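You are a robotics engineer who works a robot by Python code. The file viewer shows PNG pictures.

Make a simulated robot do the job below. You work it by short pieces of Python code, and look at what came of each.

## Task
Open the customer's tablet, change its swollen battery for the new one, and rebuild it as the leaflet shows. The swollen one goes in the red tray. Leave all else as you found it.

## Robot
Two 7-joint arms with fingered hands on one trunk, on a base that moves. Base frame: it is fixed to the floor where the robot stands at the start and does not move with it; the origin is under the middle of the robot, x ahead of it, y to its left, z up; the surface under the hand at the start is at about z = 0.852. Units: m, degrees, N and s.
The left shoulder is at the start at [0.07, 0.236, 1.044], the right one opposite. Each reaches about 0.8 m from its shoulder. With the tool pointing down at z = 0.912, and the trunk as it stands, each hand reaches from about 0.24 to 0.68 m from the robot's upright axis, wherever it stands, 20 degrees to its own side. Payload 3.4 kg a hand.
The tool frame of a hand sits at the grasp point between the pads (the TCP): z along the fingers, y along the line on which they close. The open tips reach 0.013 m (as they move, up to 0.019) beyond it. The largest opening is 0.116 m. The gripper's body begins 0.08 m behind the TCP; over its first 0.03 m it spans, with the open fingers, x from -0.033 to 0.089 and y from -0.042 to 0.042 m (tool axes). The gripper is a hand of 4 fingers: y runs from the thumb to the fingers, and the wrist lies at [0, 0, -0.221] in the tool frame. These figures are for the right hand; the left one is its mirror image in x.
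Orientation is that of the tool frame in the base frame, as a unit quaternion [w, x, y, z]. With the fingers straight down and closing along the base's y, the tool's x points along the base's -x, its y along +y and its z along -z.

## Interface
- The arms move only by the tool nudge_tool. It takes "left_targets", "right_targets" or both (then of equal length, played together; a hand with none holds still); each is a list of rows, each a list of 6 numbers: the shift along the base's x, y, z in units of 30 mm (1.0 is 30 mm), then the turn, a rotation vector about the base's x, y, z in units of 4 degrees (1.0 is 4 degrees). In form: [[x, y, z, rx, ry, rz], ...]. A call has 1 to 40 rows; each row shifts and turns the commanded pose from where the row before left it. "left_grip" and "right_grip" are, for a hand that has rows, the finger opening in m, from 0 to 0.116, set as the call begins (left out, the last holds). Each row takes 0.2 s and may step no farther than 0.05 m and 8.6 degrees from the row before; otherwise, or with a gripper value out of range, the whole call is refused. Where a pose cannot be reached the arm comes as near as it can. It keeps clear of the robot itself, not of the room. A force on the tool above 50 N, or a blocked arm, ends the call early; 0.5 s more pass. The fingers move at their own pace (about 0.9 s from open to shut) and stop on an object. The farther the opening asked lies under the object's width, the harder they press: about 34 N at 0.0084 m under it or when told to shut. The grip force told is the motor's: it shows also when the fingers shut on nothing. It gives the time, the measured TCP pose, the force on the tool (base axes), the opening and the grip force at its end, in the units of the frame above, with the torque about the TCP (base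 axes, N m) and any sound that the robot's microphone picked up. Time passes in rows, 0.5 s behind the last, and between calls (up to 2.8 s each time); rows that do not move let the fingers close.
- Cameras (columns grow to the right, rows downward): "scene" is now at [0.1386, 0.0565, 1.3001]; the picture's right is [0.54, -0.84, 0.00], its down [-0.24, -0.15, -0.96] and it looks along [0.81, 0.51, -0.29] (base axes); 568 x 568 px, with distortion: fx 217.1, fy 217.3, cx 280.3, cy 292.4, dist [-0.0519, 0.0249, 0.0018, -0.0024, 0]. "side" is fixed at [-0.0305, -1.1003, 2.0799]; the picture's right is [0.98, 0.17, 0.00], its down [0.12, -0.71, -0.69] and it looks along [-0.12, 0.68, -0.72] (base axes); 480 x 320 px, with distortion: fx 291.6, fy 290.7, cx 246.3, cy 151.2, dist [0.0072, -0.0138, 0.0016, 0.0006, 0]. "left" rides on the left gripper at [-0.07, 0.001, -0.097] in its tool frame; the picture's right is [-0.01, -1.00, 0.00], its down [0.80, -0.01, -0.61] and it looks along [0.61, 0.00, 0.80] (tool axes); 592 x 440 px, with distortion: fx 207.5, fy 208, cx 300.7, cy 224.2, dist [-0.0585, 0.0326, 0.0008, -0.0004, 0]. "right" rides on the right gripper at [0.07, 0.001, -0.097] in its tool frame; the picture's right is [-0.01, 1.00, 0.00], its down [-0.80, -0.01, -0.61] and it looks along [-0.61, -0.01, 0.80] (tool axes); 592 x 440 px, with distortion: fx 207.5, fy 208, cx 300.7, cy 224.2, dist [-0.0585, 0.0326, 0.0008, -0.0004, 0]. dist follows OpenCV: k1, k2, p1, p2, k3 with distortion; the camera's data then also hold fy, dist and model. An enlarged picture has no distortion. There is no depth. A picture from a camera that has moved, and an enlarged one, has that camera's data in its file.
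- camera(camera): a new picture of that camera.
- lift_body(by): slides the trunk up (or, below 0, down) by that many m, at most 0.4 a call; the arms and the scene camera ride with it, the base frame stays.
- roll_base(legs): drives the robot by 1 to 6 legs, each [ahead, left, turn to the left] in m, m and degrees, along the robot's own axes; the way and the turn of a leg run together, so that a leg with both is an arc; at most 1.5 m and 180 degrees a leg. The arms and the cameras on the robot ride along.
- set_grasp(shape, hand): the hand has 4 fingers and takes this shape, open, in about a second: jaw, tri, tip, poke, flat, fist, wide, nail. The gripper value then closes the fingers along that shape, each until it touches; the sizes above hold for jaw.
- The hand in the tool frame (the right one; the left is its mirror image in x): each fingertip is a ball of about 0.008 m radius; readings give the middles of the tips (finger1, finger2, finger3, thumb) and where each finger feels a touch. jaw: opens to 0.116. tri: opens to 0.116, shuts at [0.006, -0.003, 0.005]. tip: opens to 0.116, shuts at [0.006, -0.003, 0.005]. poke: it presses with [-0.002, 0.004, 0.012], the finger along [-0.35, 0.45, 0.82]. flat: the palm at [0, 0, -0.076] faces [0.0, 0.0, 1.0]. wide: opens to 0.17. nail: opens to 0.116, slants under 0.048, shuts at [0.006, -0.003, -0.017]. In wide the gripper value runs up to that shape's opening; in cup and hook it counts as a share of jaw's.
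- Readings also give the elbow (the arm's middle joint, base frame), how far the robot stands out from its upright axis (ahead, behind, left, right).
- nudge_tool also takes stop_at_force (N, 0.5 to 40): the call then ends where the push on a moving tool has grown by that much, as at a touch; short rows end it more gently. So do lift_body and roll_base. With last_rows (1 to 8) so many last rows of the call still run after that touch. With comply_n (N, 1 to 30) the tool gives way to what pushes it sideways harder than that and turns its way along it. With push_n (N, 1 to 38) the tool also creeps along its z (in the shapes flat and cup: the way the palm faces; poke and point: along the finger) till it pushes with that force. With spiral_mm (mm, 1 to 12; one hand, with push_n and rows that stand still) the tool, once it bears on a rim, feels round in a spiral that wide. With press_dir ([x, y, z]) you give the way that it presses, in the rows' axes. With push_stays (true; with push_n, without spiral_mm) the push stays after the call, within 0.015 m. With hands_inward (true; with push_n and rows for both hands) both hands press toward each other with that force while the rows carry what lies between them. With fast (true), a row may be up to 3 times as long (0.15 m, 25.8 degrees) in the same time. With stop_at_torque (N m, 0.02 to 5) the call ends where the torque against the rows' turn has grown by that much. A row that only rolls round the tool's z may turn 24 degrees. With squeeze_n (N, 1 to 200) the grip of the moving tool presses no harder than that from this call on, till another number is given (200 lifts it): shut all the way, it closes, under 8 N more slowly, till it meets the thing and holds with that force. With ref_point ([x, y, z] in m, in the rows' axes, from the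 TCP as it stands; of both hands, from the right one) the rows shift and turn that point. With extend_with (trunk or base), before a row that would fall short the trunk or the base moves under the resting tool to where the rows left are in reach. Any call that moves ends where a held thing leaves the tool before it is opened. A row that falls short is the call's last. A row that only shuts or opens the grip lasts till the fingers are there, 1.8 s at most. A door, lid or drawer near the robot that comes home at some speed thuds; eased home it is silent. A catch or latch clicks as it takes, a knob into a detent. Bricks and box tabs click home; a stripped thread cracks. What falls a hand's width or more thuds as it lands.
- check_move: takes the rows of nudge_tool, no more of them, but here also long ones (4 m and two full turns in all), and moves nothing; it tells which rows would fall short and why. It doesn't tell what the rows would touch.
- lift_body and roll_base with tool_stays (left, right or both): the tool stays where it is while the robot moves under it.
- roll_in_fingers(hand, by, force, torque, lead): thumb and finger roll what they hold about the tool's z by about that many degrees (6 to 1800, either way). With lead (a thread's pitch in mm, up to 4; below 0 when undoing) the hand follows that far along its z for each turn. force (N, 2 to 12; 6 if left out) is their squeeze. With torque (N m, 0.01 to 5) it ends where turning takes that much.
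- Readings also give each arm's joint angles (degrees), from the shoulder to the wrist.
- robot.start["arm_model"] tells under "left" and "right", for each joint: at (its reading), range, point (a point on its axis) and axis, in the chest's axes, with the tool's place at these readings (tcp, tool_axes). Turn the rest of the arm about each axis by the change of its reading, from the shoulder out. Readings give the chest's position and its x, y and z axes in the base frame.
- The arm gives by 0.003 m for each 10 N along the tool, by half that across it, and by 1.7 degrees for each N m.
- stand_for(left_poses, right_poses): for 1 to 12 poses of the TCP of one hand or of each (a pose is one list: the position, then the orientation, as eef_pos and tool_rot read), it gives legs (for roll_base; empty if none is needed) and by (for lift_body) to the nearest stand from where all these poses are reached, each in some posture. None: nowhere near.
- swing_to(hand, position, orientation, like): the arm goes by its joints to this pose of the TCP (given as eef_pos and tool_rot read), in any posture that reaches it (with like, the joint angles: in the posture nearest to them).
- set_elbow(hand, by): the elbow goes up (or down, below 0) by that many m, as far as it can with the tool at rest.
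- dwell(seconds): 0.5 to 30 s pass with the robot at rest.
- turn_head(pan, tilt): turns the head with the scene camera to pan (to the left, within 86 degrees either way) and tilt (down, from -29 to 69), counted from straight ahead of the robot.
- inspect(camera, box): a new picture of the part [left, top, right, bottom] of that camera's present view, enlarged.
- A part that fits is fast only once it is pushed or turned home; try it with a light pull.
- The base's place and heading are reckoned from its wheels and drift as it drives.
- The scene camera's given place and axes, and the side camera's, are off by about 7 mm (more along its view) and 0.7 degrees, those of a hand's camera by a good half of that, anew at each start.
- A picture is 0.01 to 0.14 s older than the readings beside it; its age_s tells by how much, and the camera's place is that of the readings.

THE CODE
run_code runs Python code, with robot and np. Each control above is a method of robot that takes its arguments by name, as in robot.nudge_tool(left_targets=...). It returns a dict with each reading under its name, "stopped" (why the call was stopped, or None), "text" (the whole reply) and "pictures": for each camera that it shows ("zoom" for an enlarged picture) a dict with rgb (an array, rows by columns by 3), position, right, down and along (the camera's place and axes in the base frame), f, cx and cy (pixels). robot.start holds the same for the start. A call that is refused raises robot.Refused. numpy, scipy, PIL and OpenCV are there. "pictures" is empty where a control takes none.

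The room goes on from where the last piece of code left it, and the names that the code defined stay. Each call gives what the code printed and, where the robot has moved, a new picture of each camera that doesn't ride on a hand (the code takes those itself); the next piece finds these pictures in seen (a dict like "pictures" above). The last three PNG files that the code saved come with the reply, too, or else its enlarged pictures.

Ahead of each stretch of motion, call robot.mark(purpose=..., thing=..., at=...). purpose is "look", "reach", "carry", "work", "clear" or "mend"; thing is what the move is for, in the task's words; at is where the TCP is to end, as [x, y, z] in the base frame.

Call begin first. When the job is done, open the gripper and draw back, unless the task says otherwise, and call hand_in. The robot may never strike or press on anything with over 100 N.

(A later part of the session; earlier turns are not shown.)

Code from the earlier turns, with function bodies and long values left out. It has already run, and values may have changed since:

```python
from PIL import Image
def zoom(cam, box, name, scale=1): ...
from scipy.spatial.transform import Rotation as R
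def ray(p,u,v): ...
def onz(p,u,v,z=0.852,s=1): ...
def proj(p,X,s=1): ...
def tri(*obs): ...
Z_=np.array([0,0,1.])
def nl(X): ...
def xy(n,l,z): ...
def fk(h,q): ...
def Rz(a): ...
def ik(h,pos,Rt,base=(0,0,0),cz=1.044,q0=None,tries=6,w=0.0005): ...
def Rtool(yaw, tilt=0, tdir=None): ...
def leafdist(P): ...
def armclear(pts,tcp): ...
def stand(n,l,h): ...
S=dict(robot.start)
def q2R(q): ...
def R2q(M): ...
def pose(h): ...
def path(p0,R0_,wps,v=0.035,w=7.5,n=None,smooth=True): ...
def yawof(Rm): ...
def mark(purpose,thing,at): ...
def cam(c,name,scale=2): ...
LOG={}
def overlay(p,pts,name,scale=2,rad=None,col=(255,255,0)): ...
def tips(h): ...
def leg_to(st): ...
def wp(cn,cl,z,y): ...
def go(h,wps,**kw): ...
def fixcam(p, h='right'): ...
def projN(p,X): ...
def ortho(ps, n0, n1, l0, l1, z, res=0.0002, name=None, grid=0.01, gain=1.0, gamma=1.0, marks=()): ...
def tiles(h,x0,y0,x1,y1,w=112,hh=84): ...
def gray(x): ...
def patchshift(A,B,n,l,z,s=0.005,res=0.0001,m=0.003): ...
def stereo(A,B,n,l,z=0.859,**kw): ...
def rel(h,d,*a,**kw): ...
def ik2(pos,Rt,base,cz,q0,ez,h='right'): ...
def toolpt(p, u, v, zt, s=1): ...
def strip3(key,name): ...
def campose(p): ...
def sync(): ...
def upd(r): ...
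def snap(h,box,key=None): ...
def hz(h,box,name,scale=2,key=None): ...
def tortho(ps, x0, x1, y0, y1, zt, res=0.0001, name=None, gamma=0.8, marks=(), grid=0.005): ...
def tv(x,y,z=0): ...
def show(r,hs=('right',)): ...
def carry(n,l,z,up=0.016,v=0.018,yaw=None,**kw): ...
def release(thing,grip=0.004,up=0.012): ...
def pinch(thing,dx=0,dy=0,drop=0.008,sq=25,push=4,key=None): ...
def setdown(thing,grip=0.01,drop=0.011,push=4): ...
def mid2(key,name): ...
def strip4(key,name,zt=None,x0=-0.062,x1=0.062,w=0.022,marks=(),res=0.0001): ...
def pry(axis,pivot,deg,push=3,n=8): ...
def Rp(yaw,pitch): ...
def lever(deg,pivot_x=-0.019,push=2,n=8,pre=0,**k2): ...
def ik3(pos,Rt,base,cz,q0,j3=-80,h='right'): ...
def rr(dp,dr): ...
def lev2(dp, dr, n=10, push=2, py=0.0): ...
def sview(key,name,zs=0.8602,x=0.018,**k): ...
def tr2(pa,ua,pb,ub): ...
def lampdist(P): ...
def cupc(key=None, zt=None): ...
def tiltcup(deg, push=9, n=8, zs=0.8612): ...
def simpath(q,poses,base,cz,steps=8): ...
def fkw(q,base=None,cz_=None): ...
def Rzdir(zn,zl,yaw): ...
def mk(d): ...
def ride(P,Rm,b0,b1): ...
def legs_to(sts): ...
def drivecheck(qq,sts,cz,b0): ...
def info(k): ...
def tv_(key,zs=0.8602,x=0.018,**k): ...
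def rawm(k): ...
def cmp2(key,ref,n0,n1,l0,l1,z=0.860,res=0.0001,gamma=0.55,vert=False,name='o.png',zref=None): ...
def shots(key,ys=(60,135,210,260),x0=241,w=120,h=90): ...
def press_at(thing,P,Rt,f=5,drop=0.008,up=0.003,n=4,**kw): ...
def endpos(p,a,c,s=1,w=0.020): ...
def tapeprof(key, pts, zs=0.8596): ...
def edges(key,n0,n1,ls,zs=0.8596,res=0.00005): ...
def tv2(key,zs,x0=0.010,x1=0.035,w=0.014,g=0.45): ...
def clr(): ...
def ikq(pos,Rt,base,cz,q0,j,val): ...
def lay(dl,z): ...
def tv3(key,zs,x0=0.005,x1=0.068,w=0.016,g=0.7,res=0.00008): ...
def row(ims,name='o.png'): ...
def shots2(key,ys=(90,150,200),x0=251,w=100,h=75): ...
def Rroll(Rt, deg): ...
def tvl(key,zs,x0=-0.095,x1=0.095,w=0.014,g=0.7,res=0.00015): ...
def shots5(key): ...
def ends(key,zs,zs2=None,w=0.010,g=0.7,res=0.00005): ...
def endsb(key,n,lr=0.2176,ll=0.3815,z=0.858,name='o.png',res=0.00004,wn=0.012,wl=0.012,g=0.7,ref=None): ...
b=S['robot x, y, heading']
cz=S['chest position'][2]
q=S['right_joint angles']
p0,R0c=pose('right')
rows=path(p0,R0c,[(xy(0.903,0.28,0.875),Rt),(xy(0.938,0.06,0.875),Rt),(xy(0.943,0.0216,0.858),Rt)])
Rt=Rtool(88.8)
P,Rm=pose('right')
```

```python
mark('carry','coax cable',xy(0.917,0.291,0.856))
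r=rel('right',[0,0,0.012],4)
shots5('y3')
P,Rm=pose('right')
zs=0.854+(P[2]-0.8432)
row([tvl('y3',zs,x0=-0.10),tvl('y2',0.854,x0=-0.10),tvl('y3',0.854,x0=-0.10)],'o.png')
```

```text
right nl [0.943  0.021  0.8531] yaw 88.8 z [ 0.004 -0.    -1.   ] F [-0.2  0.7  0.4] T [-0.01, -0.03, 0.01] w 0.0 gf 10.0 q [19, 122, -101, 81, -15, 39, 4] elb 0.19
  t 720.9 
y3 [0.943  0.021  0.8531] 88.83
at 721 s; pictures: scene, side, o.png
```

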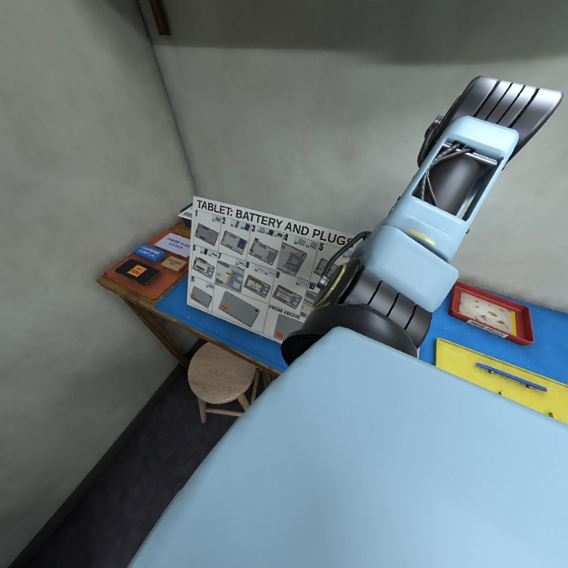

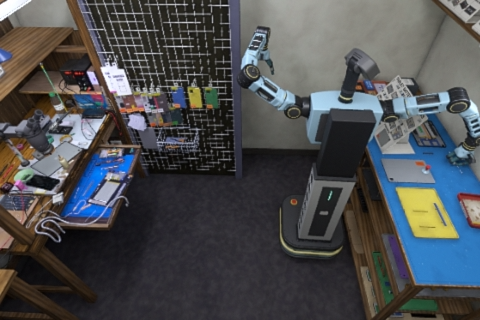

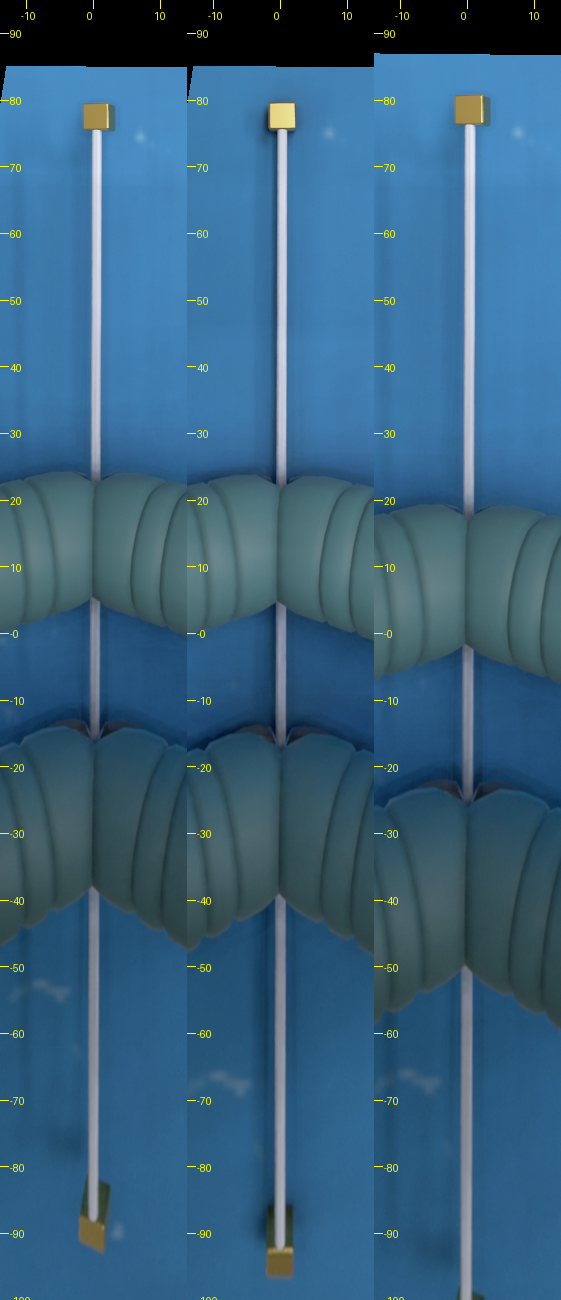

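```python
r=upd(robot.dwell(seconds=0.5));show(r);print(S['right_fingertips'])
def raw5(key,name='o.png',idx=(0,1,2,3,4)):
    row([Image.fromarray(LOG[key][i]['rgb']) for i in idx],name)
def plugs(key,name='o.png'):
    P,Rm=pose('right');ims=[]
    out=[]
    for x,zt in ((0.0775,-0.0115),(-0.089,-0.0115)):
        p=snap('right',[290,200,310,215]);q=fixcam(p)
        out.append((x,zt))
    return out
raw5('y3',idx=(0,2,4))
```

```text
right nl [0.943  0.0211 0.8531] yaw 88.8 z [ 0.004 -0.    -1.   ] F [-0.   0.4 -0.2] T [-0.01, 0.01, 0.0] w 0.0 gf 14.1 q [19, 122, -101, 81, -15, 39, 4] elb 0.19
  t 721.4 right_mean force: [0.23, 0.05, 0.25] | right_touch: [-, -, [-0.0205, 0.0001, -0.0133], -]
[[0.0186, 0.0038, -0.0178], [-0.0186, 0.0048, -0.0188], [-0.0183, -0.0042, -0.0177], [0.0185, -0.0042, -0.0183]]
at 721 s; pictures: scene, side, o.png
```

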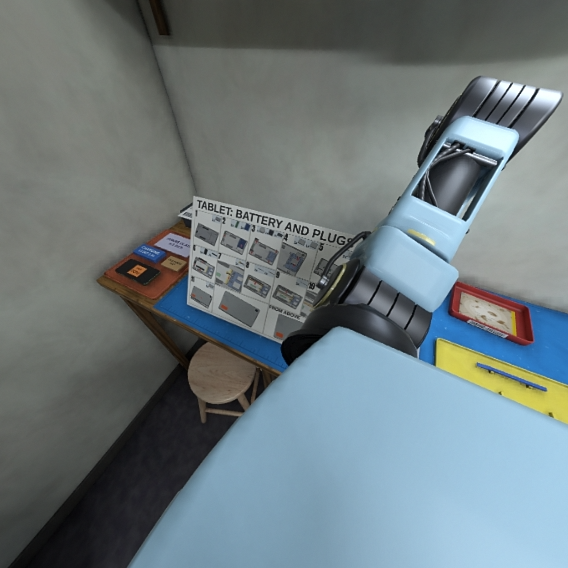

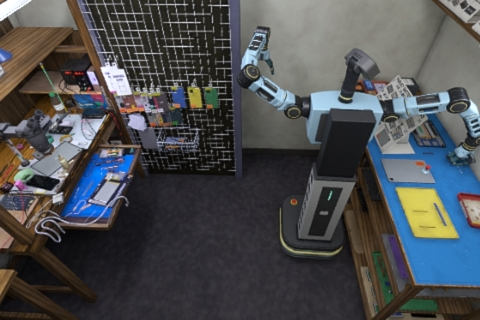

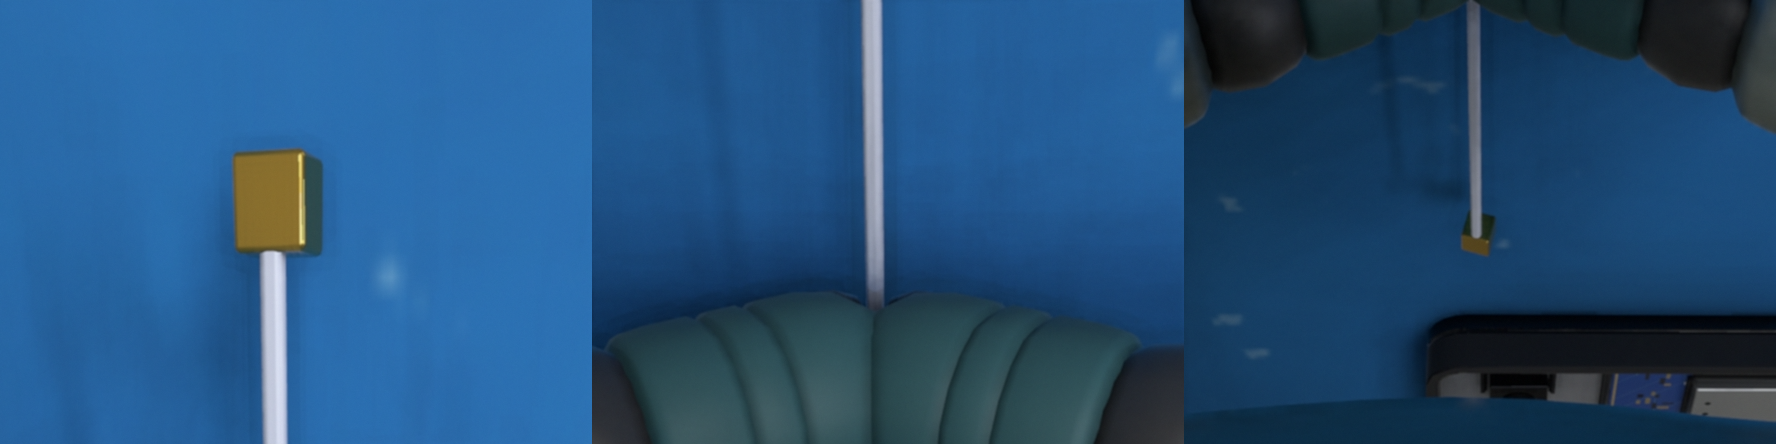

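```python
r=upd(robot.dwell(seconds=1.0));show(r);print(S['right_fingertips'])
def plugz(key,name='o.png',ref=None):
    a=snap('right',[281,15,321,45]);c=snap('right',[281,296,321,326]);LOG[key]=[a,c]
    row([Image.fromarray(a['rgb']),Image.fromarray(c['rgb'])],name)
plugz('y4')
row([Image.fromarray(LOG['x6'][4]['rgb']).crop((200,150,400,300)).resize((600,450),Image.LANCZOS),Image.fromarray(LOG['x5'][4]['rgb']).crop((200,150,400,300)).resize((600,450),Image.LANCZOS),Image.fromarray(LOG['y2'][4]['rgb']).crop((200,150,400,300)).resize((600,450),Image.LANCZOS)],'o2.png')
```

```text
right nl [0.943  0.0211 0.853 ] yaw 88.8 z [ 0.004 -0.    -1.   ] F [ 0.2  0.2 -0.2] T [0.02, -0.03, -0.02] w 0.0 gf 22.6 q [19, 122, -101, 81, -15, 39, 4] elb 0.19
  t 722.4 right_mean force: [0.07, 0.07, -0.06] | right_touch: [-, [-0.0178, 0.0011, -0.012], [-0.0192, -0.0012, -0.0119], -]
[[0.0191, 0.0051, -0.0193], [-0.0186, 0.0048, -0.0188], [-0.0183, -0.0042, -0.0177], [0.0185, -0.0042, -0.0183]]
at 722 s; pictures: scene, side, o.png, o2.png
```

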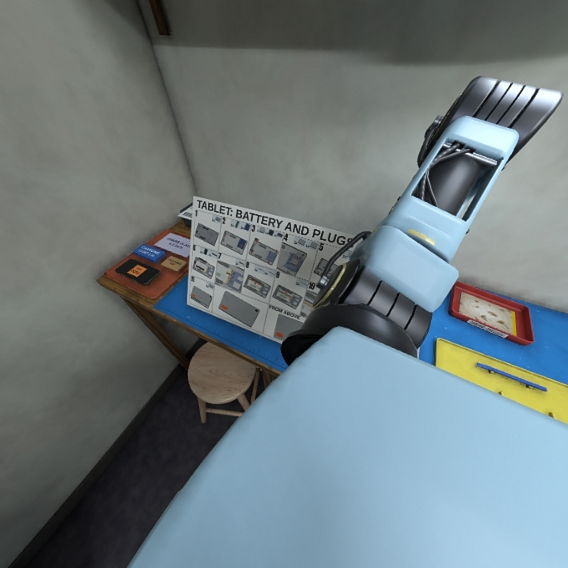

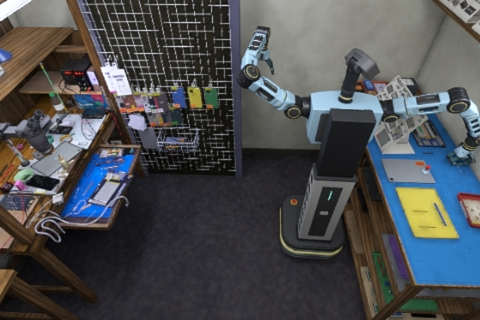

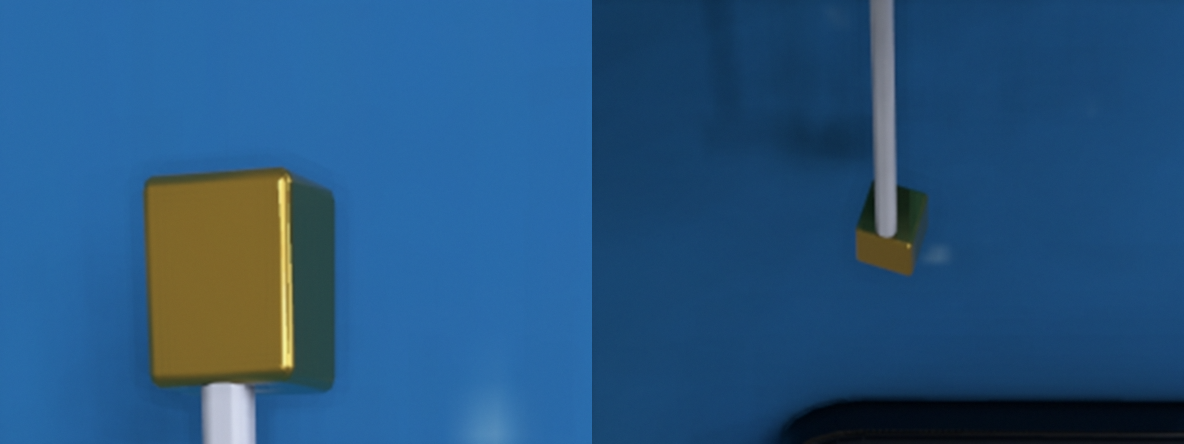

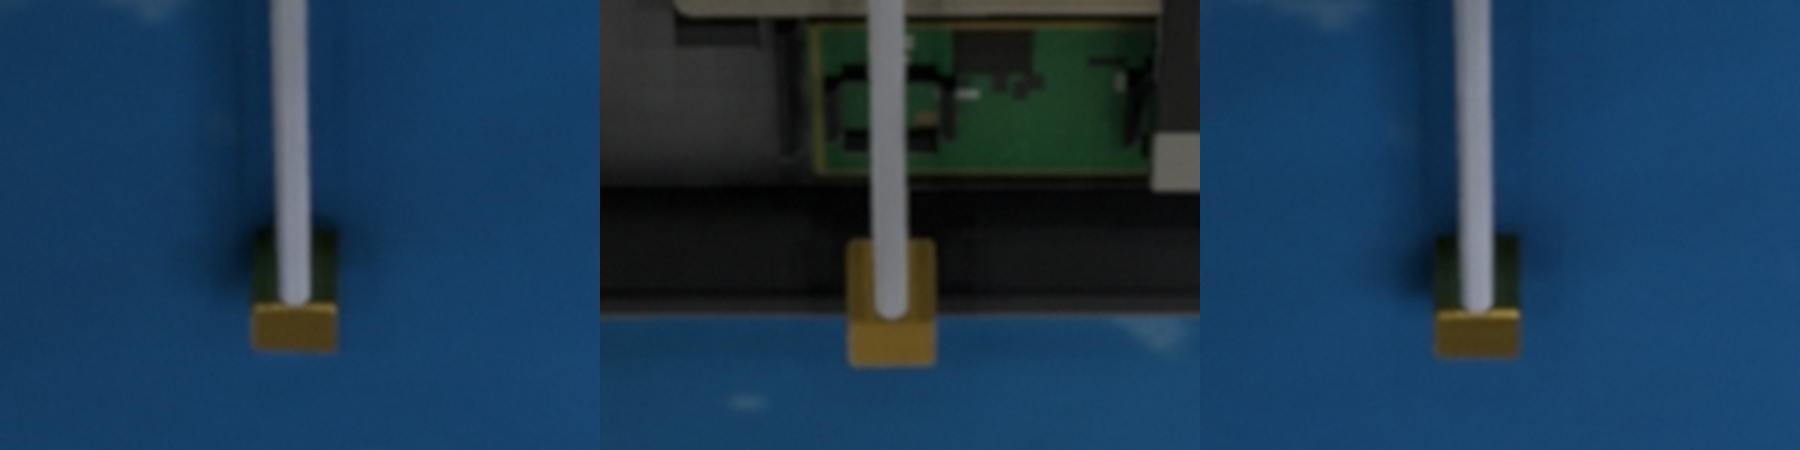

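```python
P,Rm=pose('right')
mark('mend','coax cable',P-0.01*Z_)
r=rel('right',[0,0,-0.012],8,stop_at_force=1.5)
r=upd(robot.nudge_tool(right_targets=[[0]*6]*4,push_n=4,right_grip=0.003));show(r)
plugz('y5')
```

```text
right nl [0.9432 0.0221 0.8457] yaw 88.9 z [ 0.005  0.002 -1.   ] F [0.  0.8 0.3] T [0.0, 0.05, -0.03] w 0.0 gf 34.3 q [20, 121, -102, 81, -14, 38, 3] elb 0.18
  t 724.5 stopped in row 8 (right hand): the force on the tool changed by as much as was asked
right nl [0.9435 0.0217 0.8428] yaw 88.9 z [ 0.004  0.001 -1.   ] F [ 0.8 -0.5  3.5] T [-0.06, 0.04, -0.01] w 0.0038 gf 0.0 q [20, 120, -102, 81, -14, 38, 3] elb 0.18
  t 726.2 right_mean force: [0.12, -0.05, 0.63] | right_touch: [[0.0186, 0.0059, -0.0093], -, [-0.018, -0.0054, -0.0115], [0.0183, -0.0058, -0.0135]]
at 726 s; pictures: scene, side, o.png
```

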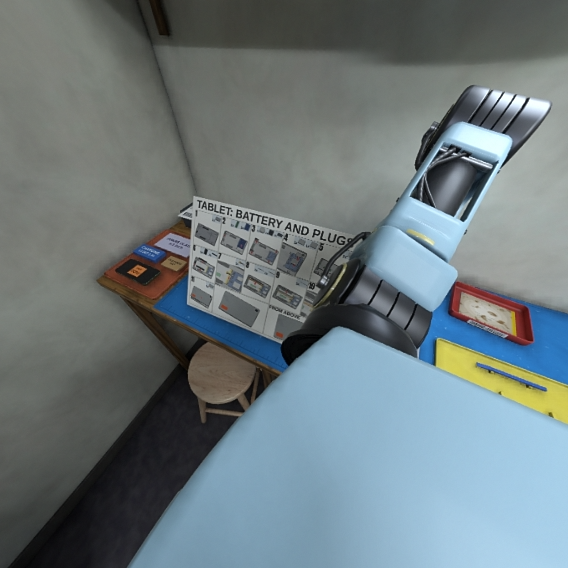

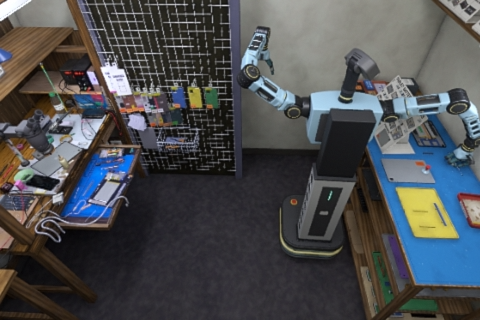

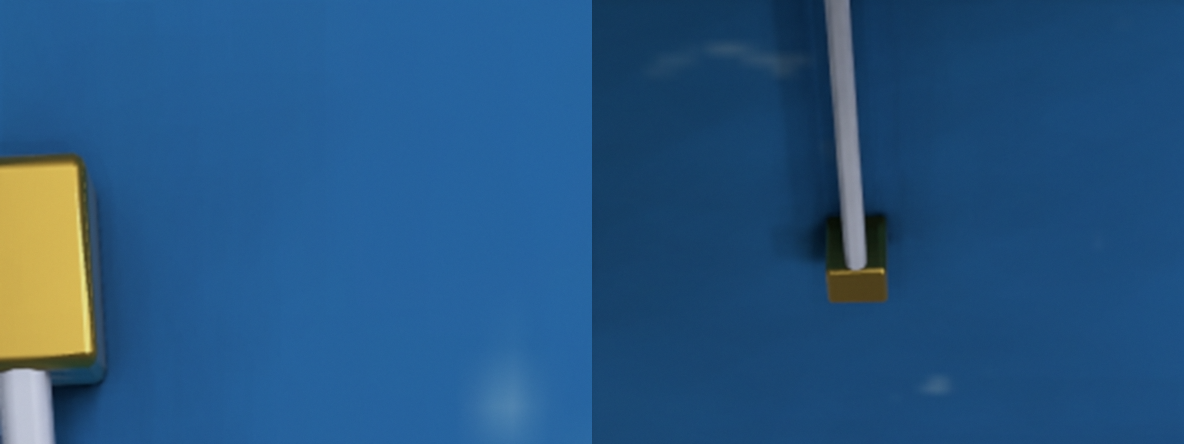

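```python
shots5('y6')
row([tvl('y6',0.854,x0=-0.10),tvl('y2',0.854,x0=-0.10)],'o.png')
raw5('y6','o2.png',idx=(2,3,4))
```

```text
y6 [0.9435 0.0217 0.8428] 88.91
at 726 s; pictures: o.png, o2.png
```

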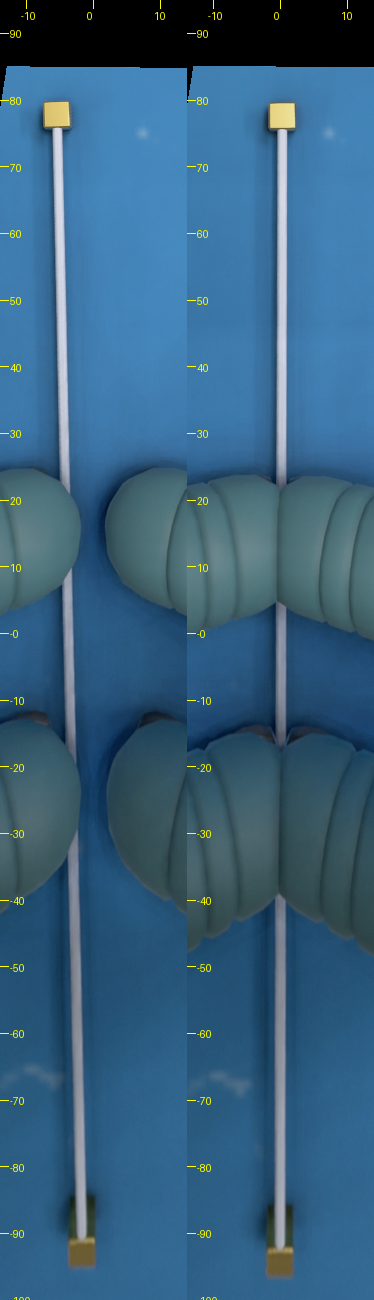

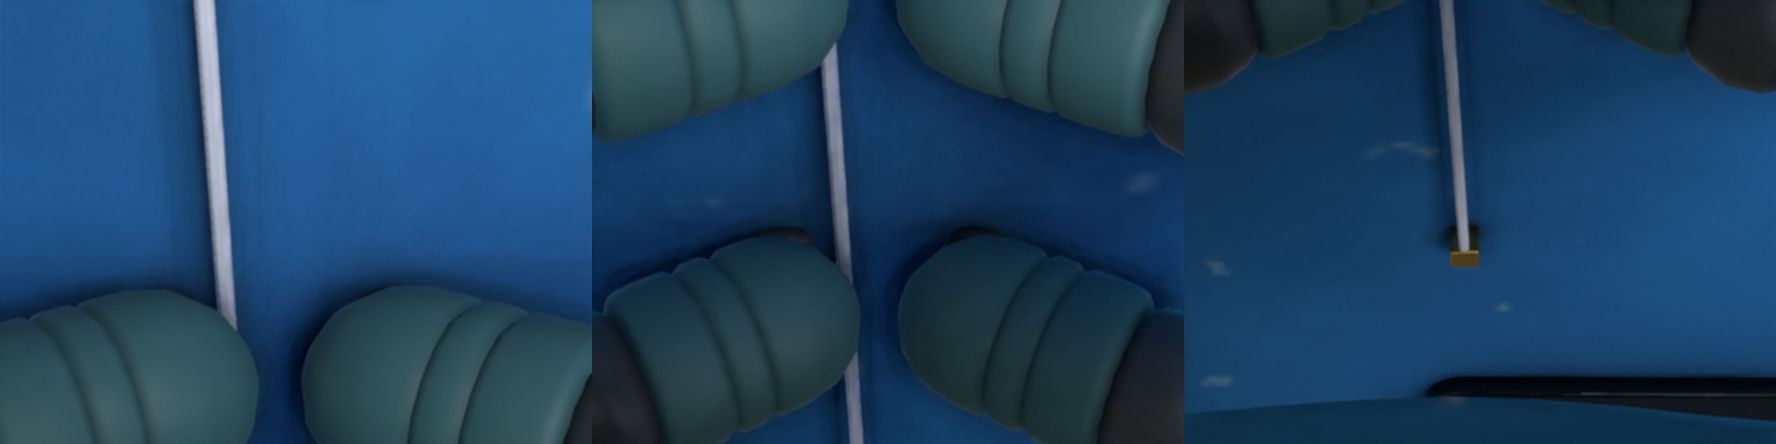

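```python
P,Rm=pose('right')
# rod: y=-5.4 at x=77.7 ; y=-1.7 at x=-90
ang=np.degrees(np.arctan2(-5.4+1.7,167.7))   # rod direction in the tool frame
d=Rm@np.array([np.cos(np.radians(ang)),np.sin(np.radians(ang)),0]);print(ang,yawof(Rm),np.degrees(np.arctan2(-nl(d)[1],-nl(d)[0])))
Rn=Rm@R.from_rotvec([0,0,np.radians(ang)]).as_matrix();print(yawof(Rn))
r=go('right',[(P+tv(0,-0.001,0.0025),Rm),(P+tv(0,-0.0038,0.0028),Rtool(yawof(Rn)))],n=4,smooth=False,hold=1)
shots5('y7')
row([tvl('y7',0.854,x0=-0.10),tvl('y2',0.854,x0=-0.10)],'o.png')
```

```text
-1.2639236473994617 88.9146646871705 90.17887303292618
90.17859537378797
right nl [0.9468 0.0205 0.8456] yaw 90.2 z [ 0.002  0.    -1.   ] F [1.1 0.2 0.4] T [0.0, -0.01, -0.02] w 0.0032 gf 0.0 q [20, 120, -102, 79, -15, 39, 2] elb 0.18
  t 727.3 
y7 [0.9468 0.0205 0.8456] 90.22
at 727 s; pictures: scene, side, o.png
```

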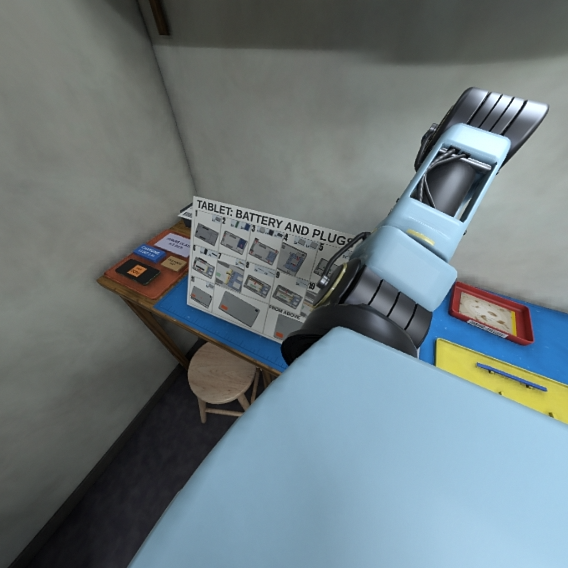

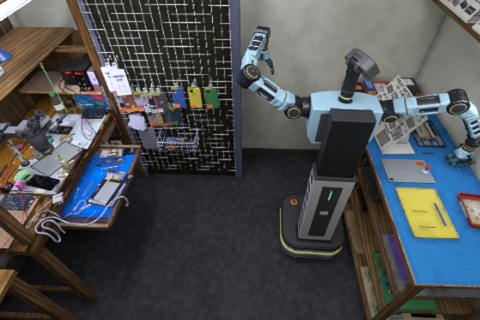

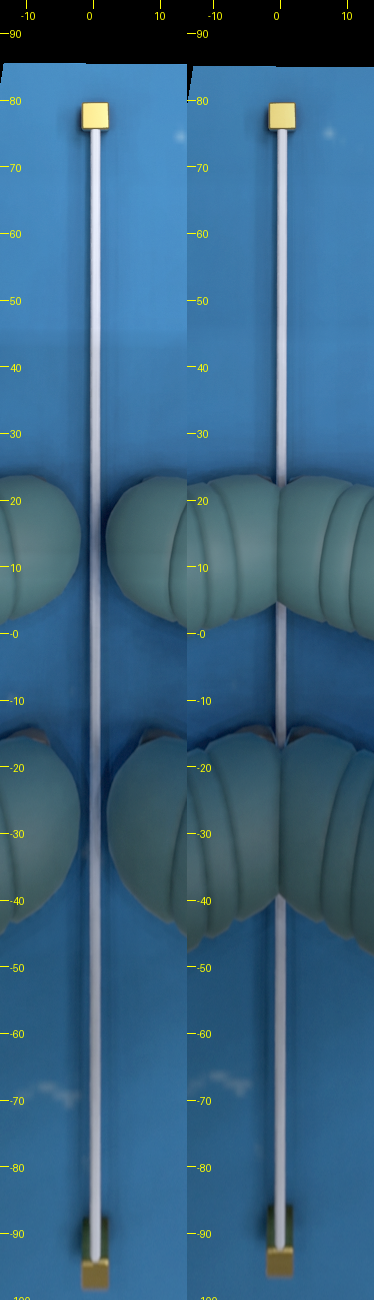

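```python
P,Rm=pose('right')
mark('reach','coax cable',P-0.0025*Z_)
r=rel('right',[0,0,-0.0015],2)
r=upd(robot.nudge_tool(right_targets=[[0]*6]*3,push_n=3));show(r)
r=upd(robot.nudge_tool(right_targets=[[0]*6]*22,right_grip=0.0,squeeze_n=200,push_n=4));show(r);print(S['right_fingertips'])
plugz('y8')
```

```text
right nl [0.9466 0.021  0.8428] yaw 90.3 z [ 0.001 -0.002 -1.   ] F [ 0.8 -0.6  1.1] T [-0.02, 0.0, 0.02] w 0.0033 gf 0.0 q [20, 120, -102, 79, -15, 39, 2] elb 0.17
  t 727.9 right_touch: [-, -, -, [0.0162, -0.0076, -0.0081]]
right nl [0.9466 0.021  0.8426] yaw 90.3 z [ 0.003 -0.002 -1.   ] F [0.5 0.1 2.4] T [0.01, -0.03, -0.01] w 0.0034 gf 0.0 q [20, 119, -102, 79, -15, 39, 2] elb 0.17
  t 728.7 right_mean force: [0.83, -0.36, 1.77] | right_touch: [[0.0171, 0.0059, -0.0097], [-0.0195, 0.0061, -0.009], [-0.0199, -0.0071, -0.0085], [0.0158, -0.0075, -0.0093]]
right nl [0.9468 0.0208 0.843 ] yaw 90.3 z [ 0.002 -0.004 -1.   ] F [-0.3  0.6  5.6] T [-0.05, -0.02, -0.01] w 0.0 gf 4.4 q [20, 119, -102, 79, -15, 39, 2] elb 0.17
  t 733.3 right_mean force: [-0.51, 0.12, 4.23]
[[0.0182, 0.0038, -0.0189], [-0.0199, 0.005, -0.0181], [-0.0187, -0.0056, -0.0195], [0.0194, -0.0053, -0.0195]]
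at 733 s; pictures: scene, side, o.png
```

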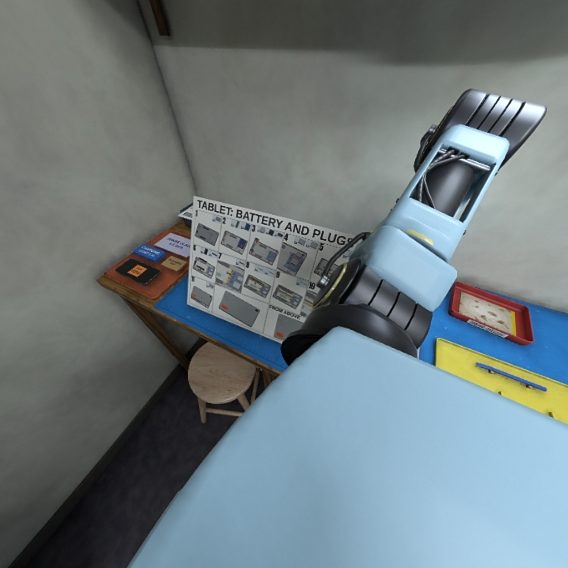

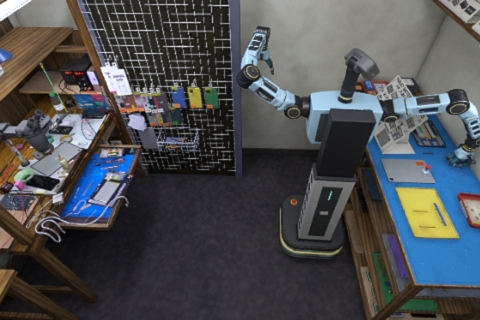

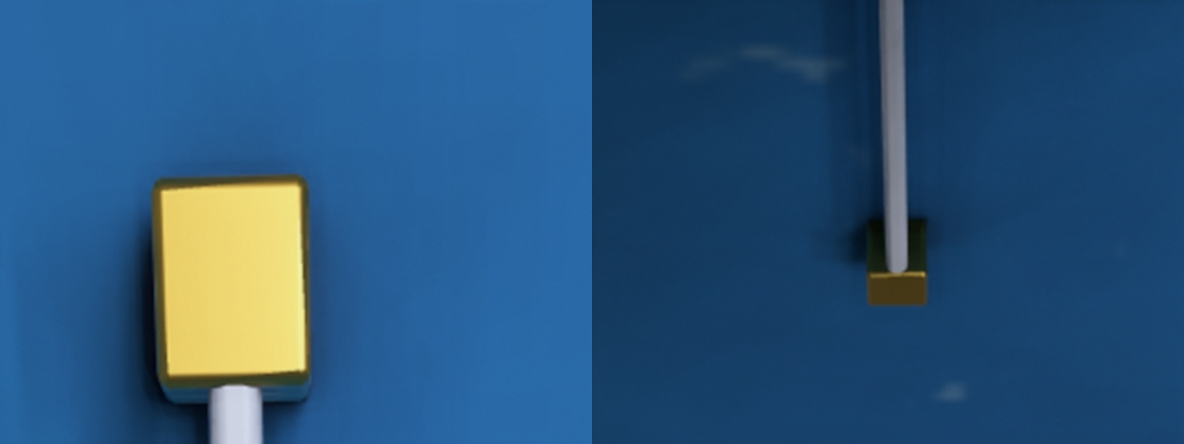

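```python
r=upd(robot.dwell(seconds=2.0));show(r);print(S['right_fingertips'])
plugz('y9')
```

```text
right nl [0.9468 0.0208 0.843 ] yaw 90.3 z [ 0.002 -0.004 -1.   ] F [-1.1  0.3  2.6] T [-0.01, -0.05, -0.04] w 0.0 gf 5.2 q [20, 119, -102, 79, -15, 39, 2] elb 0.17
  t 735.3 right_mean force: [-0.18, 0.09, 4.15] | right_touch: [[0.0197, 0.001, -0.0115], -, -, [0.0195, -0.0019, -0.0107]]
[[0.0182, 0.0038, -0.0189], [-0.0199, 0.005, -0.0181], [-0.0187, -0.0056, -0.0195], [0.0194, -0.0053, -0.0195]]
at 735 s; pictures: scene, side, o.png
```

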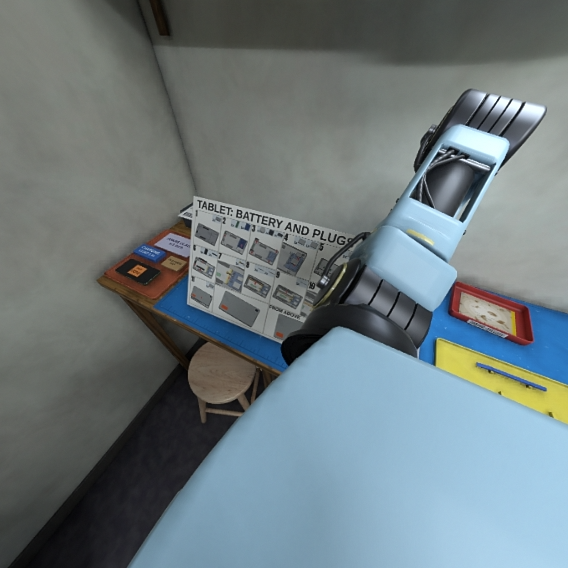

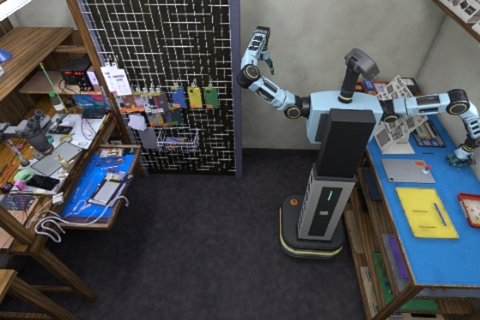

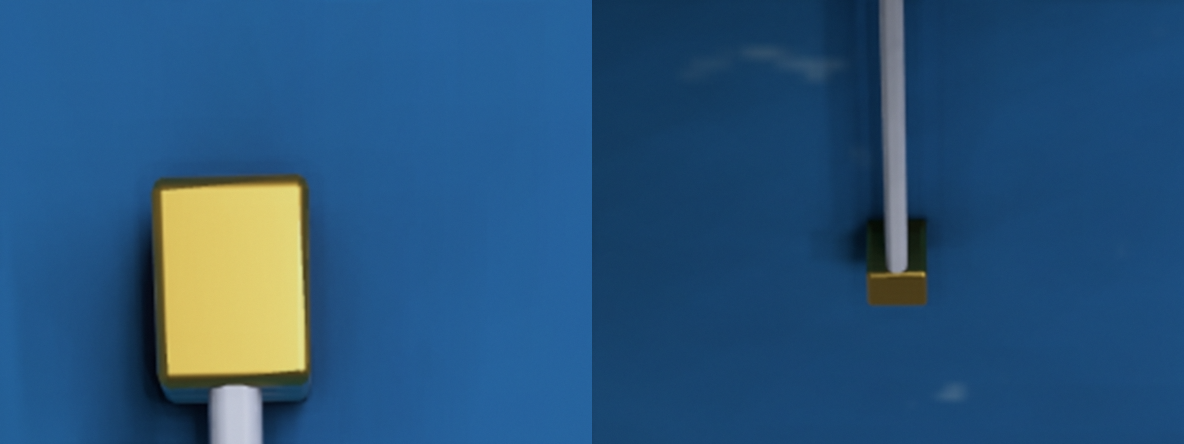

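```python
mark('carry','coax cable',xy(0.917,0.291,0.856))
r=rel('right',[0,0,0.008],5,squeeze_n=5,hold=2);print(S['right_fingertips'])
plugz('y10')
```

```text
right nl [0.9472 0.0208 0.8509] yaw 90.3 z [ 0.003 -0.001 -1.   ] F [0.4 0.1 0.2] T [0.0, -0.03, 0.01] w 0.0 gf 5.0 q [20, 121, -102, 80, -15, 40, 2] elb 0.18
  t 736.8 right_mean force: [-0.03, -0.1, 0.05] | right_touch: [[0.0186, 0.0003, -0.0111], [-0.018, 0.0005, -0.0109], [-0.017, 0.0009, -0.0102], [0.0211, -0.0016, -0.0101]]
[[0.0194, 0.0036, -0.0181], [-0.0193, 0.0044, -0.0177], [-0.019, -0.0033, -0.0183], [0.0186, -0.0055, -0.0185]]
at 737 s; pictures: scene, side, o.png
```

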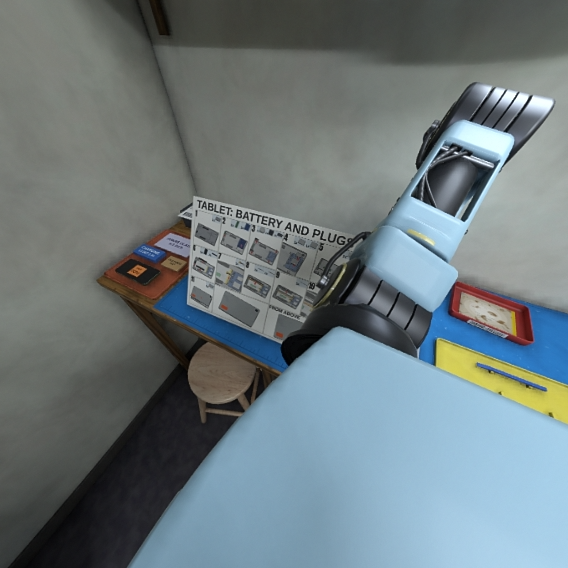

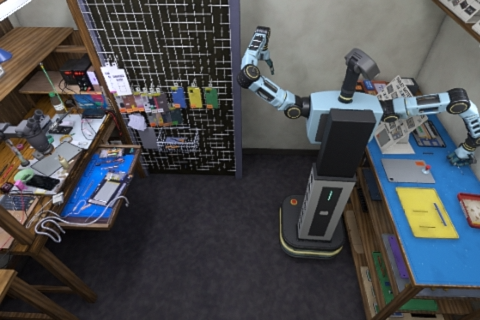

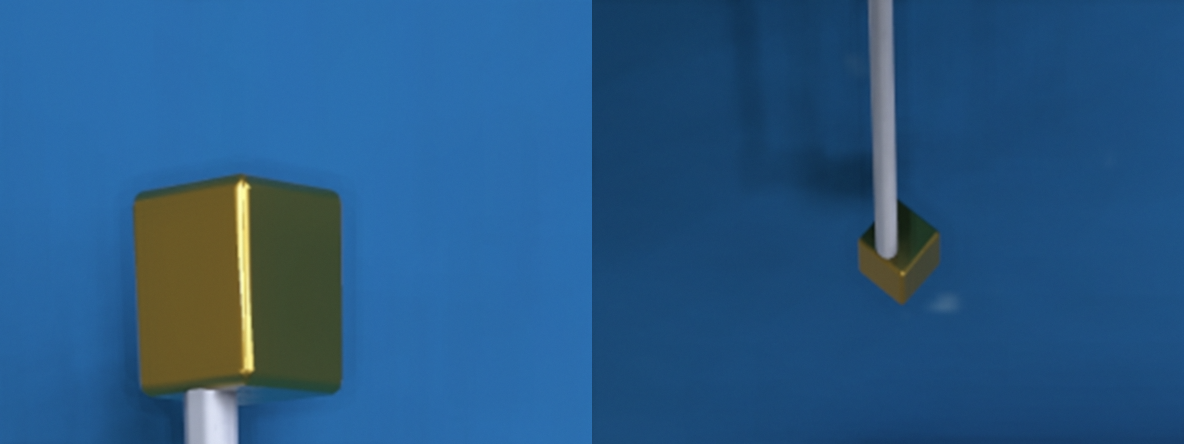

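```python
r=upd(robot.dwell(seconds=0.5));show(r);print(S['right_fingertips'])
plugz('y11')
ims=[]
for k in ('y10','y11'):
    ims.append(Image.fromarray(LOG[k][1]['rgb']).crop((230,160,380,320)).resize((450,480),Image.LANCZOS))
a=snap('right',[276,205,326,243]);ims.append(Image.fromarray((255*(a['rgb']/255)**0.6).astype(np.uint8)))
row(ims,'o2.png')
```

```text
right nl [0.9474 0.0208 0.851 ] yaw 90.3 z [ 0.003 -0.001 -1.   ] F [ 0.2 -0.  -0.3] T [-0.03, 0.0, 0.0] w 0.0 gf 5.1 q [20, 121, -102, 80, -15, 40, 2] elb 0.18
  t 737.3 right_mean force: [-0.17, 0.01, -0.14] | right_touch: [[0.0177, 0.0002, -0.0111], [-0.0186, -0.0004, -0.011], [-0.017, 0.0001, -0.0099], [0.0218, -0.001, -0.0111]]
[[0.0194, 0.0036, -0.0181], [-0.0193, 0.0044, -0.0177], [-0.019, -0.0033, -0.0183], [0.0186, -0.0055, -0.0185]]
at 737 s; pictures: scene, side, o.png, o2.png
```

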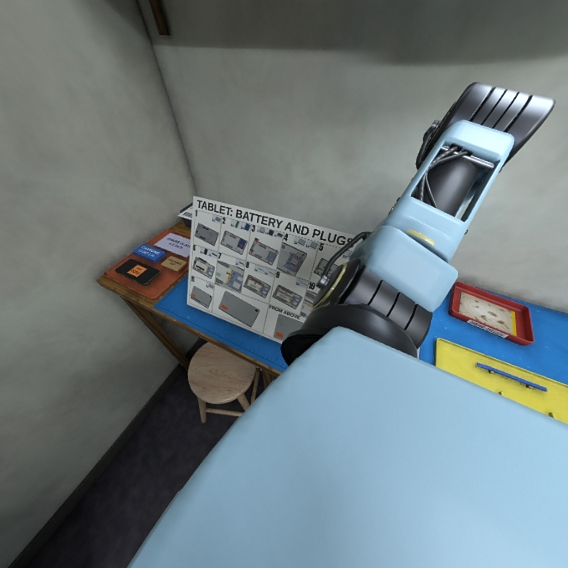

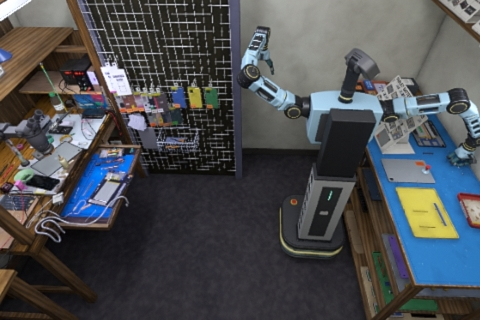

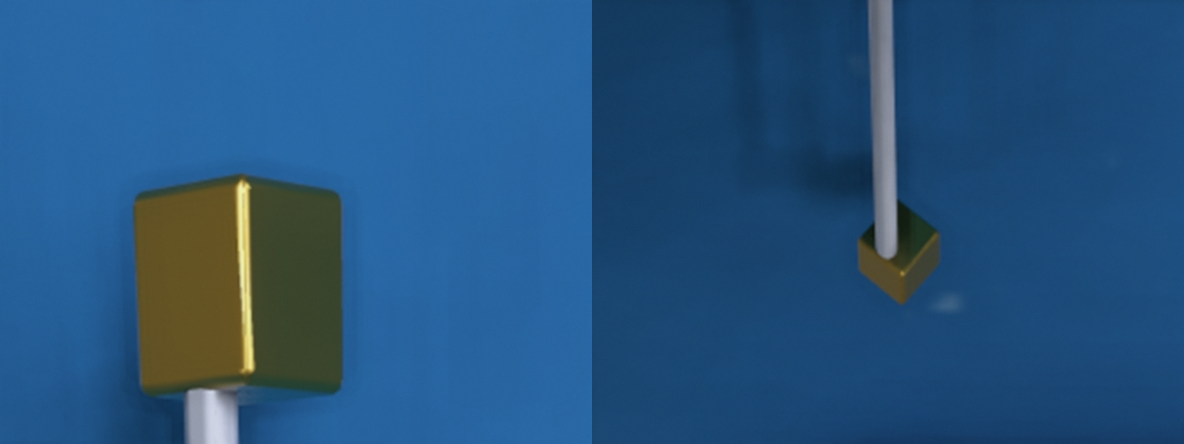

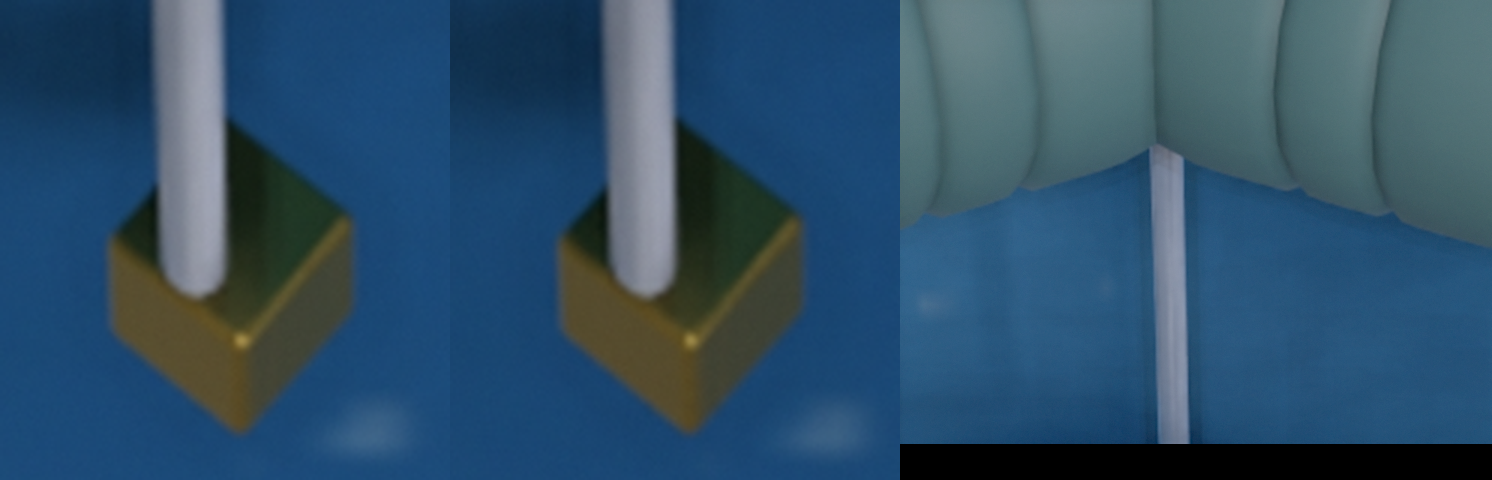

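```python
P,Rm=pose('right')
mark('mend','coax cable',P+tv(0,0.003,-0.0065))
r=rel('right',[0,0,-0.0045],3)
r=rel('right',[0,0,-0.003],4,stop_at_force=1.0)
r=rel('right',tv(0,0.0032,0),5,push_n=2,hold=1)
plugz('y12');print(S['right_fingertips'])
```

```text
right nl [0.947  0.0213 0.8459] yaw 90.3 z [ 0.001 -0.001 -1.   ] F [ 0.4 -0.2  0. ] T [0.03, 0.01, -0.03] w 0.0 gf 5.0 q [20, 120, -102, 79, -15, 39, 2] elb 0.18
  t 738.3 right_touch: [[0.0174, 0.0002, -0.011], [-0.0167, -0.0003, -0.0112], [-0.0165, -0.0002, -0.0105], [0.0204, -0.0006, -0.0105]]
right nl [0.9459 0.0206 0.8446] yaw 90.3 z [ 0.    -0.002 -1.   ] F [ 0.2 -0.5  0.2] T [-0.01, -0.05, 0.01] w 0.0 gf 5.2 q [20, 120, -102, 79, -15, 39, 2] elb 0.18
  t 739.5 right_touch: [[0.0178, 0.0005, -0.0117], [-0.0179, 0.0, -0.0109], [-0.0162, 0.0001, -0.0105], [0.0209, -0.0004, -0.0104]] | stopped in row 4 (right hand): the force on the tool changed by as much as was asked
right nl [0.9436 0.022  0.8446] yaw 90.3 z [ 0.001 -0.002 -1.   ] F [0.1 0.6 0.1] T [0.0, 0.02, 0.0] w 0.0 gf 5.4 q [20, 120, -102, 80, -15, 39, 2] elb 0.18
  t 741.0 
[[0.0194, 0.0036, -0.0181], [-0.0193, 0.0044, -0.0177], [-0.0186, -0.0046, -0.0183], [0.0186, -0.0055, -0.0185]]
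at 741 s; pictures: scene, side, o.png
```

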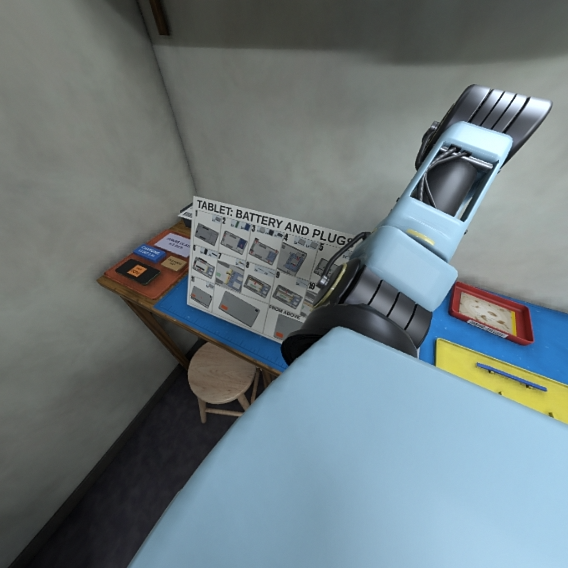

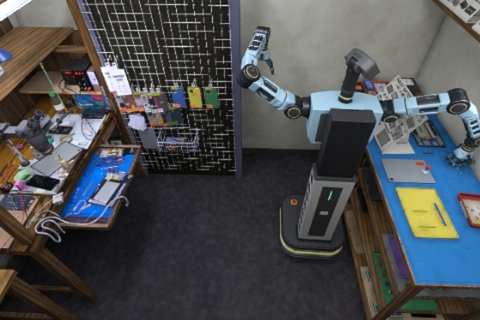

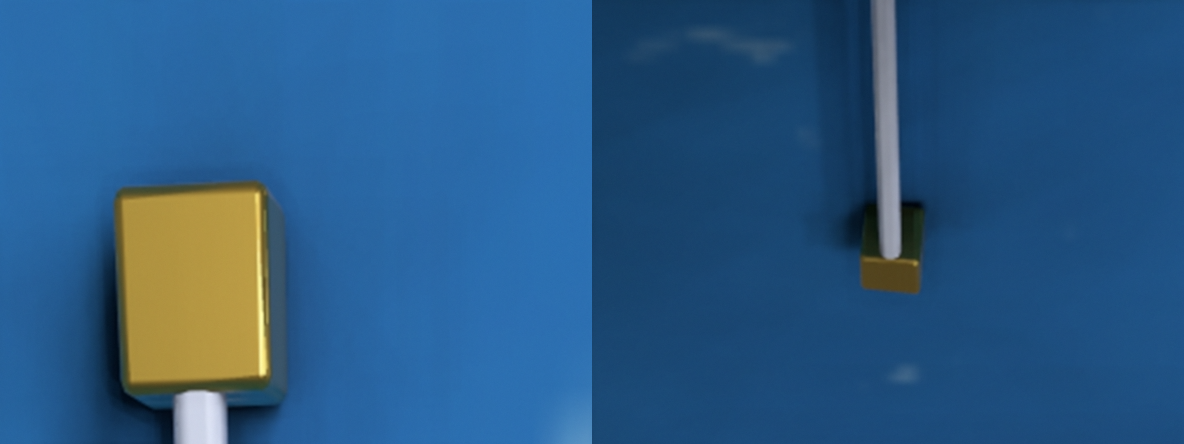

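```python
r=rel('right',tv(0,0.0006,0),2,push_n=2)
plugz('y13','o2.png')
mark('carry','coax cable',xy(0.917,0.291,0.856))
r=rel('right',[0,0,0.008],5,hold=1);print(S['right_fingertips'])
plugz('y14')
```

```text
right nl [0.9431 0.0221 0.8444] yaw 90.2 z [ 0.002 -0.002 -1.   ] F [0.4 0.5 3.2] T [0.01, 0.03, 0.0] w 0.0 gf 5.1 q [20, 120, -102, 80, -15, 39, 2] elb 0.18
  t 741.6 
right nl [0.9422 0.02   0.8526] yaw 90.3 z [ 0.002 -0.001 -1.   ] F [-0.8 -0.3  0.2] T [0.0, 0.0, -0.02] w 0.0 gf 5.3 q [19, 122, -101, 81, -15, 39, 2] elb 0.19
  t 743.0 
[[0.0194, 0.0036, -0.0181], [-0.0193, 0.0044, -0.0177], [-0.0186, -0.0046, -0.0183], [0.0186, -0.0055, -0.0185]]
at 743 s; pictures: scene, side, o2.png, o.png
```

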